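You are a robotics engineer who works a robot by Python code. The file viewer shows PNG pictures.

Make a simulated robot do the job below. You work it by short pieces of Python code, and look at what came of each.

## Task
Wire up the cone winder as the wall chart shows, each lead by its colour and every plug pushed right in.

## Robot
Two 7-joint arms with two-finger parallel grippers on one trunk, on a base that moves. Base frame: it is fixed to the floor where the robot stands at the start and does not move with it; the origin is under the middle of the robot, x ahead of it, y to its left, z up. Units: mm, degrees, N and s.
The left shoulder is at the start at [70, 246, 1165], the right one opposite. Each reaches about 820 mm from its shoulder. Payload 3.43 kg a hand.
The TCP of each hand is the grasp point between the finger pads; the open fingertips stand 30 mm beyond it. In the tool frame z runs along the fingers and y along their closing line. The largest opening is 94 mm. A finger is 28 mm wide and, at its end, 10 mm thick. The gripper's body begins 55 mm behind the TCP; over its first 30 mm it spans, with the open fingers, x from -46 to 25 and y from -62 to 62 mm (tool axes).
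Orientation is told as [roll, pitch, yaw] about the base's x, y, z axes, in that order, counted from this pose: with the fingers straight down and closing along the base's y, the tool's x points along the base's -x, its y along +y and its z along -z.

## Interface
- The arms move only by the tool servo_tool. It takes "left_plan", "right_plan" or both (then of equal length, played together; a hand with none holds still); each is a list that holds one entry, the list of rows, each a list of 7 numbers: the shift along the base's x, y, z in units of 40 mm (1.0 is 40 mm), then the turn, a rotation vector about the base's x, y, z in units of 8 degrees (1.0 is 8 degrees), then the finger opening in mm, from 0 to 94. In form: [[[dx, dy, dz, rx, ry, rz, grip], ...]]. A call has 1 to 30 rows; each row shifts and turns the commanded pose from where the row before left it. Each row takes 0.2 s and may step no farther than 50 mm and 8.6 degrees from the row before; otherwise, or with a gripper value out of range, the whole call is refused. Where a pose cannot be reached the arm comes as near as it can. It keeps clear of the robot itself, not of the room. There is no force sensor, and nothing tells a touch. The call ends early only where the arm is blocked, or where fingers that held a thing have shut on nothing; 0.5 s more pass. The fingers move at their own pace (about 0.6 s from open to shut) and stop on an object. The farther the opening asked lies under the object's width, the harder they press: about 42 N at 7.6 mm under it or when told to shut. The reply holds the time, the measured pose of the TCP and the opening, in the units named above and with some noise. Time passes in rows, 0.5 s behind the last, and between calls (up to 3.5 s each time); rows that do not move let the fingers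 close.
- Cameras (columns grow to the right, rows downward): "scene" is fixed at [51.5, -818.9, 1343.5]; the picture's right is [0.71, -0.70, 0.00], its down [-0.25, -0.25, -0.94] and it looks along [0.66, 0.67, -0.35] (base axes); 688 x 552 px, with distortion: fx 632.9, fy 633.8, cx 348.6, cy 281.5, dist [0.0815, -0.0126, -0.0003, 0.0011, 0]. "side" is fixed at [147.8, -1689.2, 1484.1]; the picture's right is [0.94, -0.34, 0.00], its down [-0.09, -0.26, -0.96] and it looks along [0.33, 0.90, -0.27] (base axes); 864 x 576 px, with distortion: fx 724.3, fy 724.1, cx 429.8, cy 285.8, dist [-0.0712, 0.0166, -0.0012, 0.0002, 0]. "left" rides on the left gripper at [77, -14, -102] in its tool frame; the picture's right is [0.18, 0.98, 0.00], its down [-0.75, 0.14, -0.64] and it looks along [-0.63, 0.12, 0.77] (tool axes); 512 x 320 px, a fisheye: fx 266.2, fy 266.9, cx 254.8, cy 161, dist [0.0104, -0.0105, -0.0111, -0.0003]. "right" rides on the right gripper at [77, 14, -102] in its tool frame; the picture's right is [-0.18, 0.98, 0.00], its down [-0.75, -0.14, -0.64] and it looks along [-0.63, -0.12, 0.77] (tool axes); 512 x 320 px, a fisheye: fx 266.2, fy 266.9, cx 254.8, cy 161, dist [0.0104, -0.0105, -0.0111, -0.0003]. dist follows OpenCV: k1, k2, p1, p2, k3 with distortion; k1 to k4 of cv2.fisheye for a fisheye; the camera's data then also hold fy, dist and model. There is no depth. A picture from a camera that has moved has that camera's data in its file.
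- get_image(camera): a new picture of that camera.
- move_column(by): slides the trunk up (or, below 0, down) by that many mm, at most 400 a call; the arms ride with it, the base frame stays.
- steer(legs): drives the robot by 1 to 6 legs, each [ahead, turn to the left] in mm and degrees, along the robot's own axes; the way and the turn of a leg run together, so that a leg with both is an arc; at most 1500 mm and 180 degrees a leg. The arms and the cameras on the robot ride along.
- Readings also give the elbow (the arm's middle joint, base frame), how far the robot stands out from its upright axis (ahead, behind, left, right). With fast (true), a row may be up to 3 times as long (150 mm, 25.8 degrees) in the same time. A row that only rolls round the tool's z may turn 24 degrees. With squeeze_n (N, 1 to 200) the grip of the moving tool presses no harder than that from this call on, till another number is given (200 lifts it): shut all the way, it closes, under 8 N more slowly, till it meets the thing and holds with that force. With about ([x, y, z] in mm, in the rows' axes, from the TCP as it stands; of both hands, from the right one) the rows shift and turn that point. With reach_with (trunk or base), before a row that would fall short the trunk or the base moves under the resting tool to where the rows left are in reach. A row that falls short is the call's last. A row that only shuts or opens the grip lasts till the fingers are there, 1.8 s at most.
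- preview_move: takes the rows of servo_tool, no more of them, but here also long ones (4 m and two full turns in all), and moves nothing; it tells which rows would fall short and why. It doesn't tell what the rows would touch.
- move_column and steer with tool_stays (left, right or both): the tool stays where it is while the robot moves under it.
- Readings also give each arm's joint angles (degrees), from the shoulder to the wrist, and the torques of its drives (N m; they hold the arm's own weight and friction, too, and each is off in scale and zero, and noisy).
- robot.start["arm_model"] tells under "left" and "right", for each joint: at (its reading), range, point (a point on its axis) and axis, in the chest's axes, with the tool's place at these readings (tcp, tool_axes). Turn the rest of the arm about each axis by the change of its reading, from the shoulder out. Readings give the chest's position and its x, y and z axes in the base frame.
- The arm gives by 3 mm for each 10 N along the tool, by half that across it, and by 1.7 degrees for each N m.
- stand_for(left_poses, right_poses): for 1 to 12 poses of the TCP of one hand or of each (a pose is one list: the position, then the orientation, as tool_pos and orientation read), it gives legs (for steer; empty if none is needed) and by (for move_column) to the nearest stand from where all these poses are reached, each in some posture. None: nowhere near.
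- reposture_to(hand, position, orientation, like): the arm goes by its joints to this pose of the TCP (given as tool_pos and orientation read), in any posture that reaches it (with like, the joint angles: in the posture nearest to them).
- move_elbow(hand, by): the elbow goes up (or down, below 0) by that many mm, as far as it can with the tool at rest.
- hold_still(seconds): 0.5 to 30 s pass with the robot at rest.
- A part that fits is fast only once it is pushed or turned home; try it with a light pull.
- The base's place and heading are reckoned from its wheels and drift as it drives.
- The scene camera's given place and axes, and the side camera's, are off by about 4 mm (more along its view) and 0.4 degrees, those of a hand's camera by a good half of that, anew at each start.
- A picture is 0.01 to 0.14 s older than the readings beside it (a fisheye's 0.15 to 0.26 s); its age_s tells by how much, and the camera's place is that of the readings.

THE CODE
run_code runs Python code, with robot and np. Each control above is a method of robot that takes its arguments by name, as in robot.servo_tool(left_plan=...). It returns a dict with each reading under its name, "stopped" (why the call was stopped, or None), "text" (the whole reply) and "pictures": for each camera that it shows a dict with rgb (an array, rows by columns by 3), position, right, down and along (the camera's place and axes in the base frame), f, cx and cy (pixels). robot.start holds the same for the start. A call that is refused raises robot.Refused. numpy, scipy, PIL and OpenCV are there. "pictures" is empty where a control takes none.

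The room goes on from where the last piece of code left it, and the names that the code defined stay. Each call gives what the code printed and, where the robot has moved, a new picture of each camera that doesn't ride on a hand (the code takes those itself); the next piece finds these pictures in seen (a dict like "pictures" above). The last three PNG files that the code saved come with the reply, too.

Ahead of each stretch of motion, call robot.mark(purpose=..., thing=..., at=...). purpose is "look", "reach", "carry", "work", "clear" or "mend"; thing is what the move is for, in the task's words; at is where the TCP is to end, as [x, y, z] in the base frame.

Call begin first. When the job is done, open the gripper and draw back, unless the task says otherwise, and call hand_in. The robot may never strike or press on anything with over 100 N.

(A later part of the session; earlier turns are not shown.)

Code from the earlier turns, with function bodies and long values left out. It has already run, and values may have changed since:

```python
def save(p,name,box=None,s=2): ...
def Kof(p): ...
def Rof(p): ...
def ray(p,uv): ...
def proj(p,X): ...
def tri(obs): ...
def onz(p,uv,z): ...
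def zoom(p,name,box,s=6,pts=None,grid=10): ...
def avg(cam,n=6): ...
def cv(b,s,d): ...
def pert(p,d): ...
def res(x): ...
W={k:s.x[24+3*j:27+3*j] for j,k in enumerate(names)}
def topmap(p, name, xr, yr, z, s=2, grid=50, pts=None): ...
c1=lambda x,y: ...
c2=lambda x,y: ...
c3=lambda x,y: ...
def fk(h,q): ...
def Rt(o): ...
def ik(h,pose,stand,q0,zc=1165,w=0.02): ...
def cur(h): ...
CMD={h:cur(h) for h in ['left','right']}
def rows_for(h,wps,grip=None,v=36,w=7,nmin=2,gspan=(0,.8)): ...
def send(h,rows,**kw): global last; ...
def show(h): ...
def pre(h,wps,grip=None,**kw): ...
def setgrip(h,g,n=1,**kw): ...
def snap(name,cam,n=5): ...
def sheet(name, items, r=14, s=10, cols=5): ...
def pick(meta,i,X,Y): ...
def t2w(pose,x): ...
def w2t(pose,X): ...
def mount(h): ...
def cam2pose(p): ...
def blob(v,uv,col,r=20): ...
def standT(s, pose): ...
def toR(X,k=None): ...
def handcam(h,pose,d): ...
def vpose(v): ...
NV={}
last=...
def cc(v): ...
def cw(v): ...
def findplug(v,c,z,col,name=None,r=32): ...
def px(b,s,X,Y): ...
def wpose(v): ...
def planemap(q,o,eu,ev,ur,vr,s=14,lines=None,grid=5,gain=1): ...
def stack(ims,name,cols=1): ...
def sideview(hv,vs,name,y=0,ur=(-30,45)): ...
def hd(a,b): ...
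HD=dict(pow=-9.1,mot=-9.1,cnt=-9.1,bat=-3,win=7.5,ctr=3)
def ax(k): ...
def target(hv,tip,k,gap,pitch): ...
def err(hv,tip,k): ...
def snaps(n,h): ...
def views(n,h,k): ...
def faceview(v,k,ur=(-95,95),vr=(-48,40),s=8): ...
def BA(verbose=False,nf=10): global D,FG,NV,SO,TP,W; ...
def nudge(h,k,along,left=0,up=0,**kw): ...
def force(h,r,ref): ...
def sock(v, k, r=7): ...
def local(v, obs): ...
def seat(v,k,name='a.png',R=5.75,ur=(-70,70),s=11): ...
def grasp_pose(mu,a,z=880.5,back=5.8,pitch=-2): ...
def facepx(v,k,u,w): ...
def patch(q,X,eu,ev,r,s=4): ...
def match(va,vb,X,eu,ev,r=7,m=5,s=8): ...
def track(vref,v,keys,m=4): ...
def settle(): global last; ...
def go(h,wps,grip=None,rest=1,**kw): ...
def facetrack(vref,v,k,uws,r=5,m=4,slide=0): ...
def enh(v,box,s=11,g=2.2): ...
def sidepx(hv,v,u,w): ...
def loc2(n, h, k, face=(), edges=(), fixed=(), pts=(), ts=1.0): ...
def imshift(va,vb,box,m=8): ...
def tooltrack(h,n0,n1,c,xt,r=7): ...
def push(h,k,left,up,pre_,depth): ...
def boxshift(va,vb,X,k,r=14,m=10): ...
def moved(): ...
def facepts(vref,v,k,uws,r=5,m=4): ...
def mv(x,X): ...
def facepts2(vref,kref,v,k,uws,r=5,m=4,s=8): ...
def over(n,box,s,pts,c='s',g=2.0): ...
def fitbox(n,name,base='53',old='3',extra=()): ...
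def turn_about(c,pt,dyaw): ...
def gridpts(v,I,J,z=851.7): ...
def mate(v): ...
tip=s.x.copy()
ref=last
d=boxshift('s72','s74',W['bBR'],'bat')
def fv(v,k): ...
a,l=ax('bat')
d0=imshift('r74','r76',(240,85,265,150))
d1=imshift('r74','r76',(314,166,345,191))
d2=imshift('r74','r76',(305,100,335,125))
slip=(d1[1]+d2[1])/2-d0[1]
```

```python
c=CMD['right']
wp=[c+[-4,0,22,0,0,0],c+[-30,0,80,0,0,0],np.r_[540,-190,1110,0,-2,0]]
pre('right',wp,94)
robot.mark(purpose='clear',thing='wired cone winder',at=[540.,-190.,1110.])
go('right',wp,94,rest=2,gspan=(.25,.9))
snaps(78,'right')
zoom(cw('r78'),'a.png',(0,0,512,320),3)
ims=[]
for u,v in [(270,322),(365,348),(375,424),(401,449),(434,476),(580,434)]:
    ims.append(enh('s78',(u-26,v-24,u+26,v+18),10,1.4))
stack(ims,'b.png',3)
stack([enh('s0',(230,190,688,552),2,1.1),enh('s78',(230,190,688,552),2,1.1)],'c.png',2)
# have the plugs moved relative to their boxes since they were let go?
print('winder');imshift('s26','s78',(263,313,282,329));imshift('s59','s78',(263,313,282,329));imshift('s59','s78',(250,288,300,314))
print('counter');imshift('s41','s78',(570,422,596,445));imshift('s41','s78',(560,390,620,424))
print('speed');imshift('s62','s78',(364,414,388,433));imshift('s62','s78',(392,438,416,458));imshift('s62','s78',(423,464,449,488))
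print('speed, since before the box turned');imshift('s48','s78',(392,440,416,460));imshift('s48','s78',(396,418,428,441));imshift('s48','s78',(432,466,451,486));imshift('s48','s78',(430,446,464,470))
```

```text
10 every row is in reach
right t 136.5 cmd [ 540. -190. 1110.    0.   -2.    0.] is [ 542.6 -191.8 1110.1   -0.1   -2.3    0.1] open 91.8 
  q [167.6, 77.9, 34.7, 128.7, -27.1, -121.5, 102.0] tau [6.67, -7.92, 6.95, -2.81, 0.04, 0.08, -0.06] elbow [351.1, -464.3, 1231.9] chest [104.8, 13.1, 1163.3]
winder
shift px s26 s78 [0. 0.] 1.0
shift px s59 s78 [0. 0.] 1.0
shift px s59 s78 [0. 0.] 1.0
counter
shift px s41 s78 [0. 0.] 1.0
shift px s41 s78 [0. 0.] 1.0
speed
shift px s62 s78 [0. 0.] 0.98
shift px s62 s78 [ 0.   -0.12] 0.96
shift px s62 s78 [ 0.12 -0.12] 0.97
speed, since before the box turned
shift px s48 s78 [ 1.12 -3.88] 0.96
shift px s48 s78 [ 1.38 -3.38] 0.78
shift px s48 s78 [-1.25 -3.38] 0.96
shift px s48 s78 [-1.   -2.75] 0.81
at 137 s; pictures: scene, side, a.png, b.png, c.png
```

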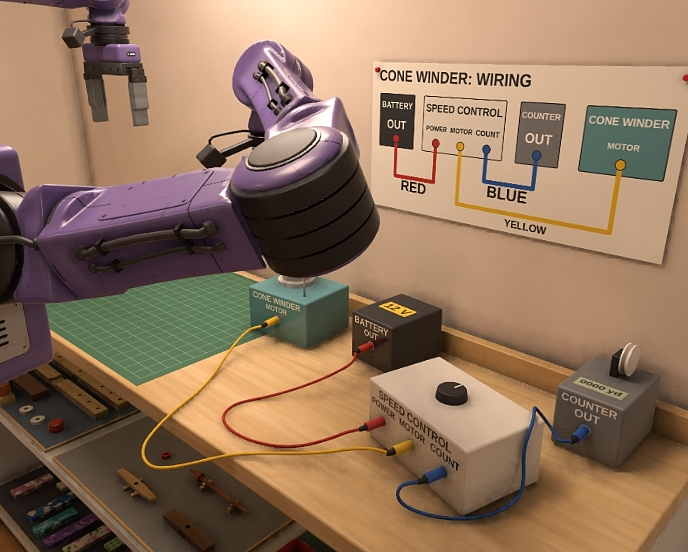

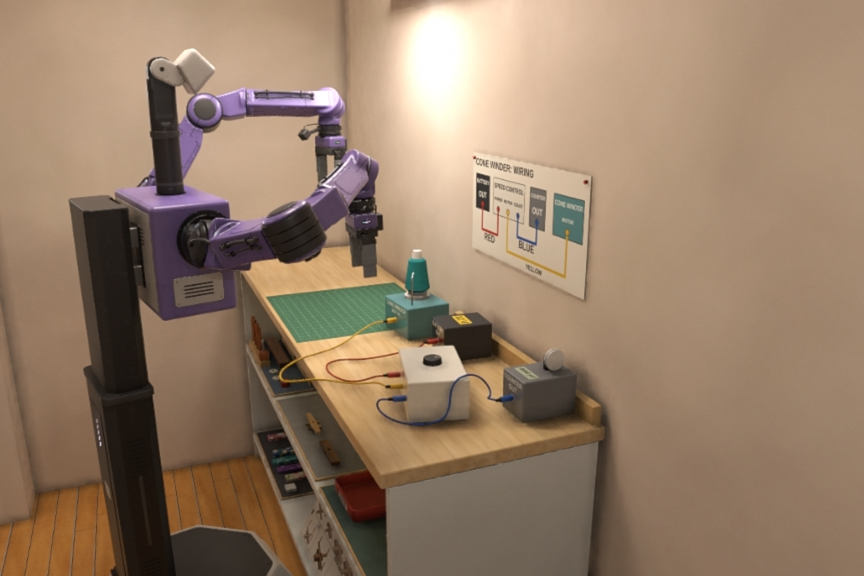

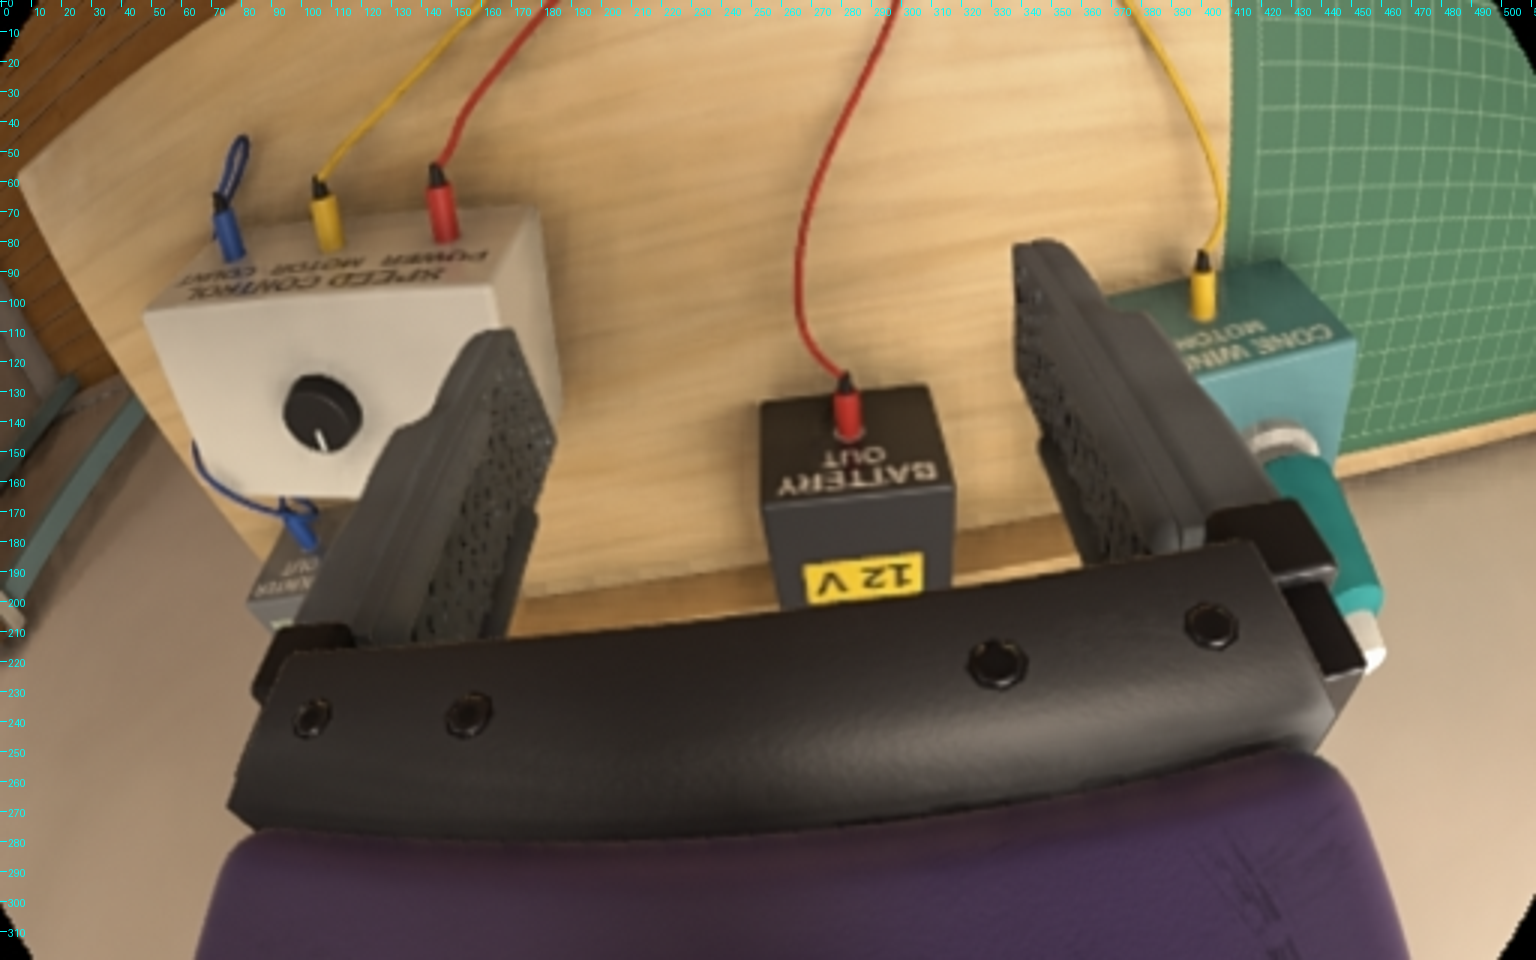

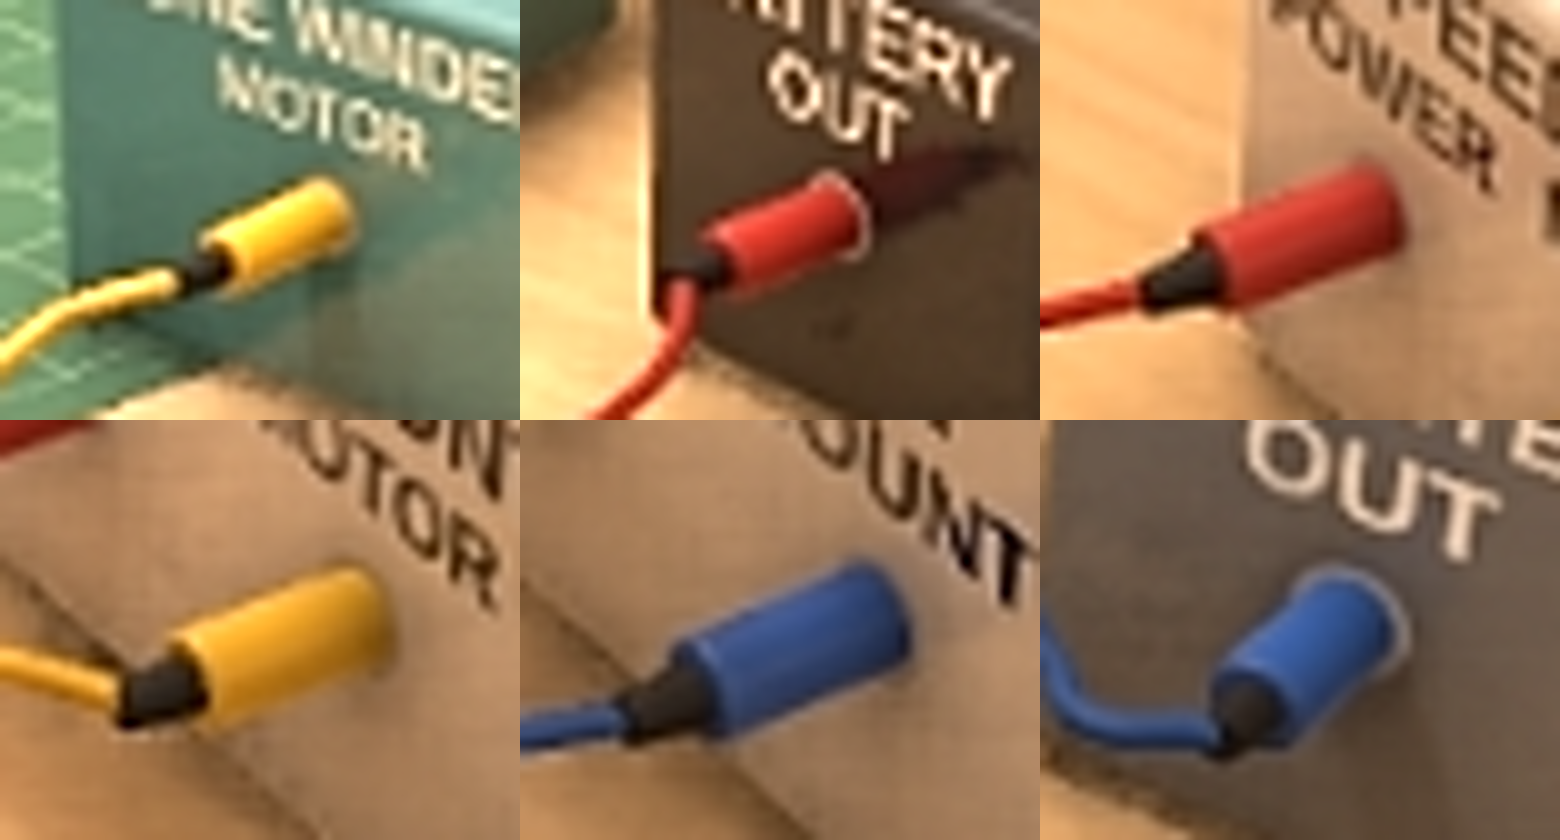

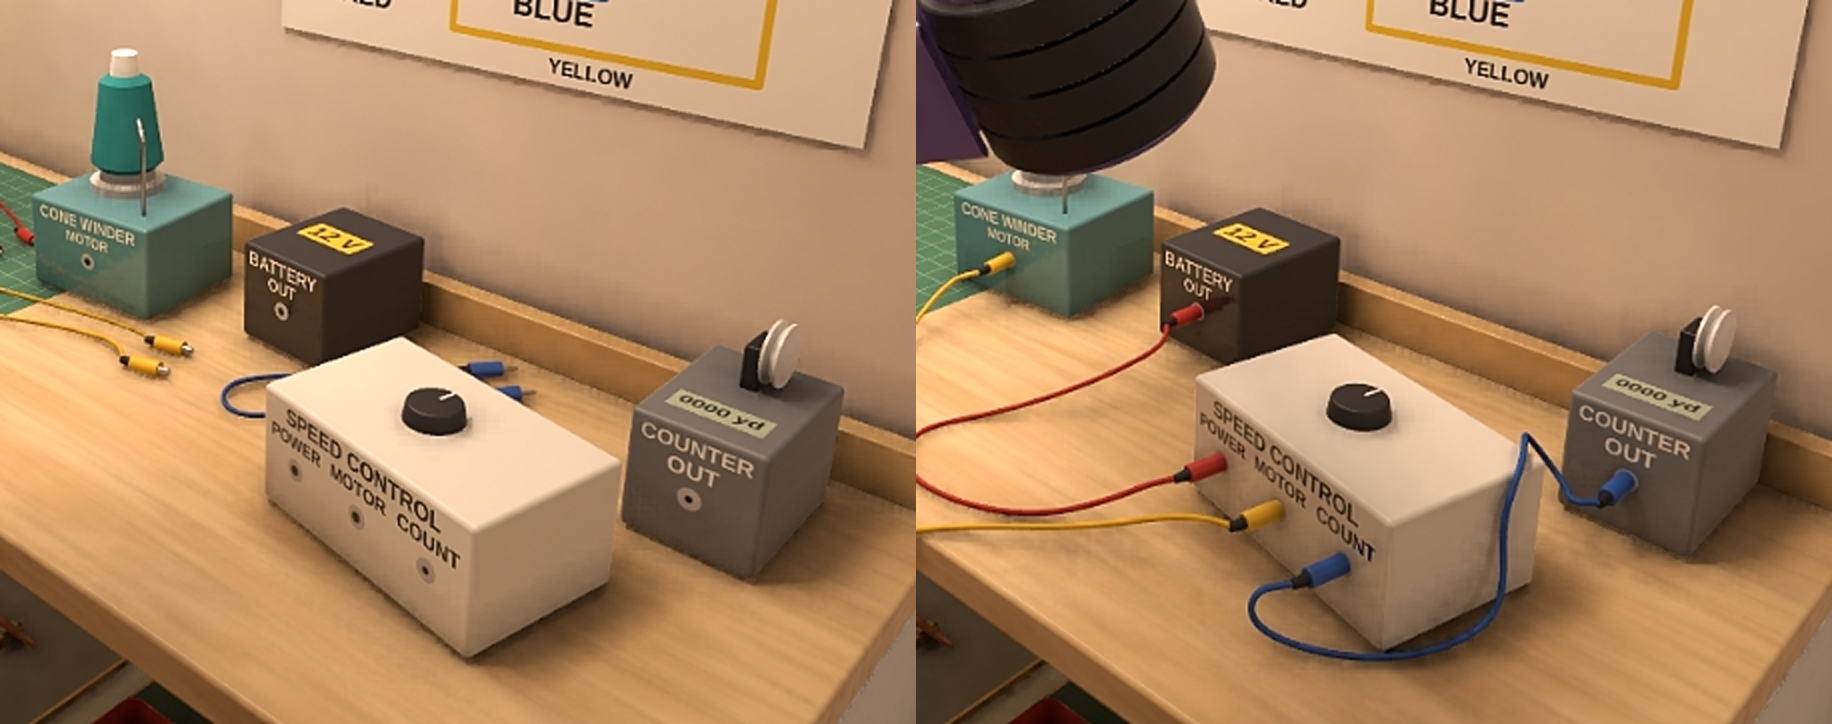

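Request:
hand_in()

```text
Handed in.
```

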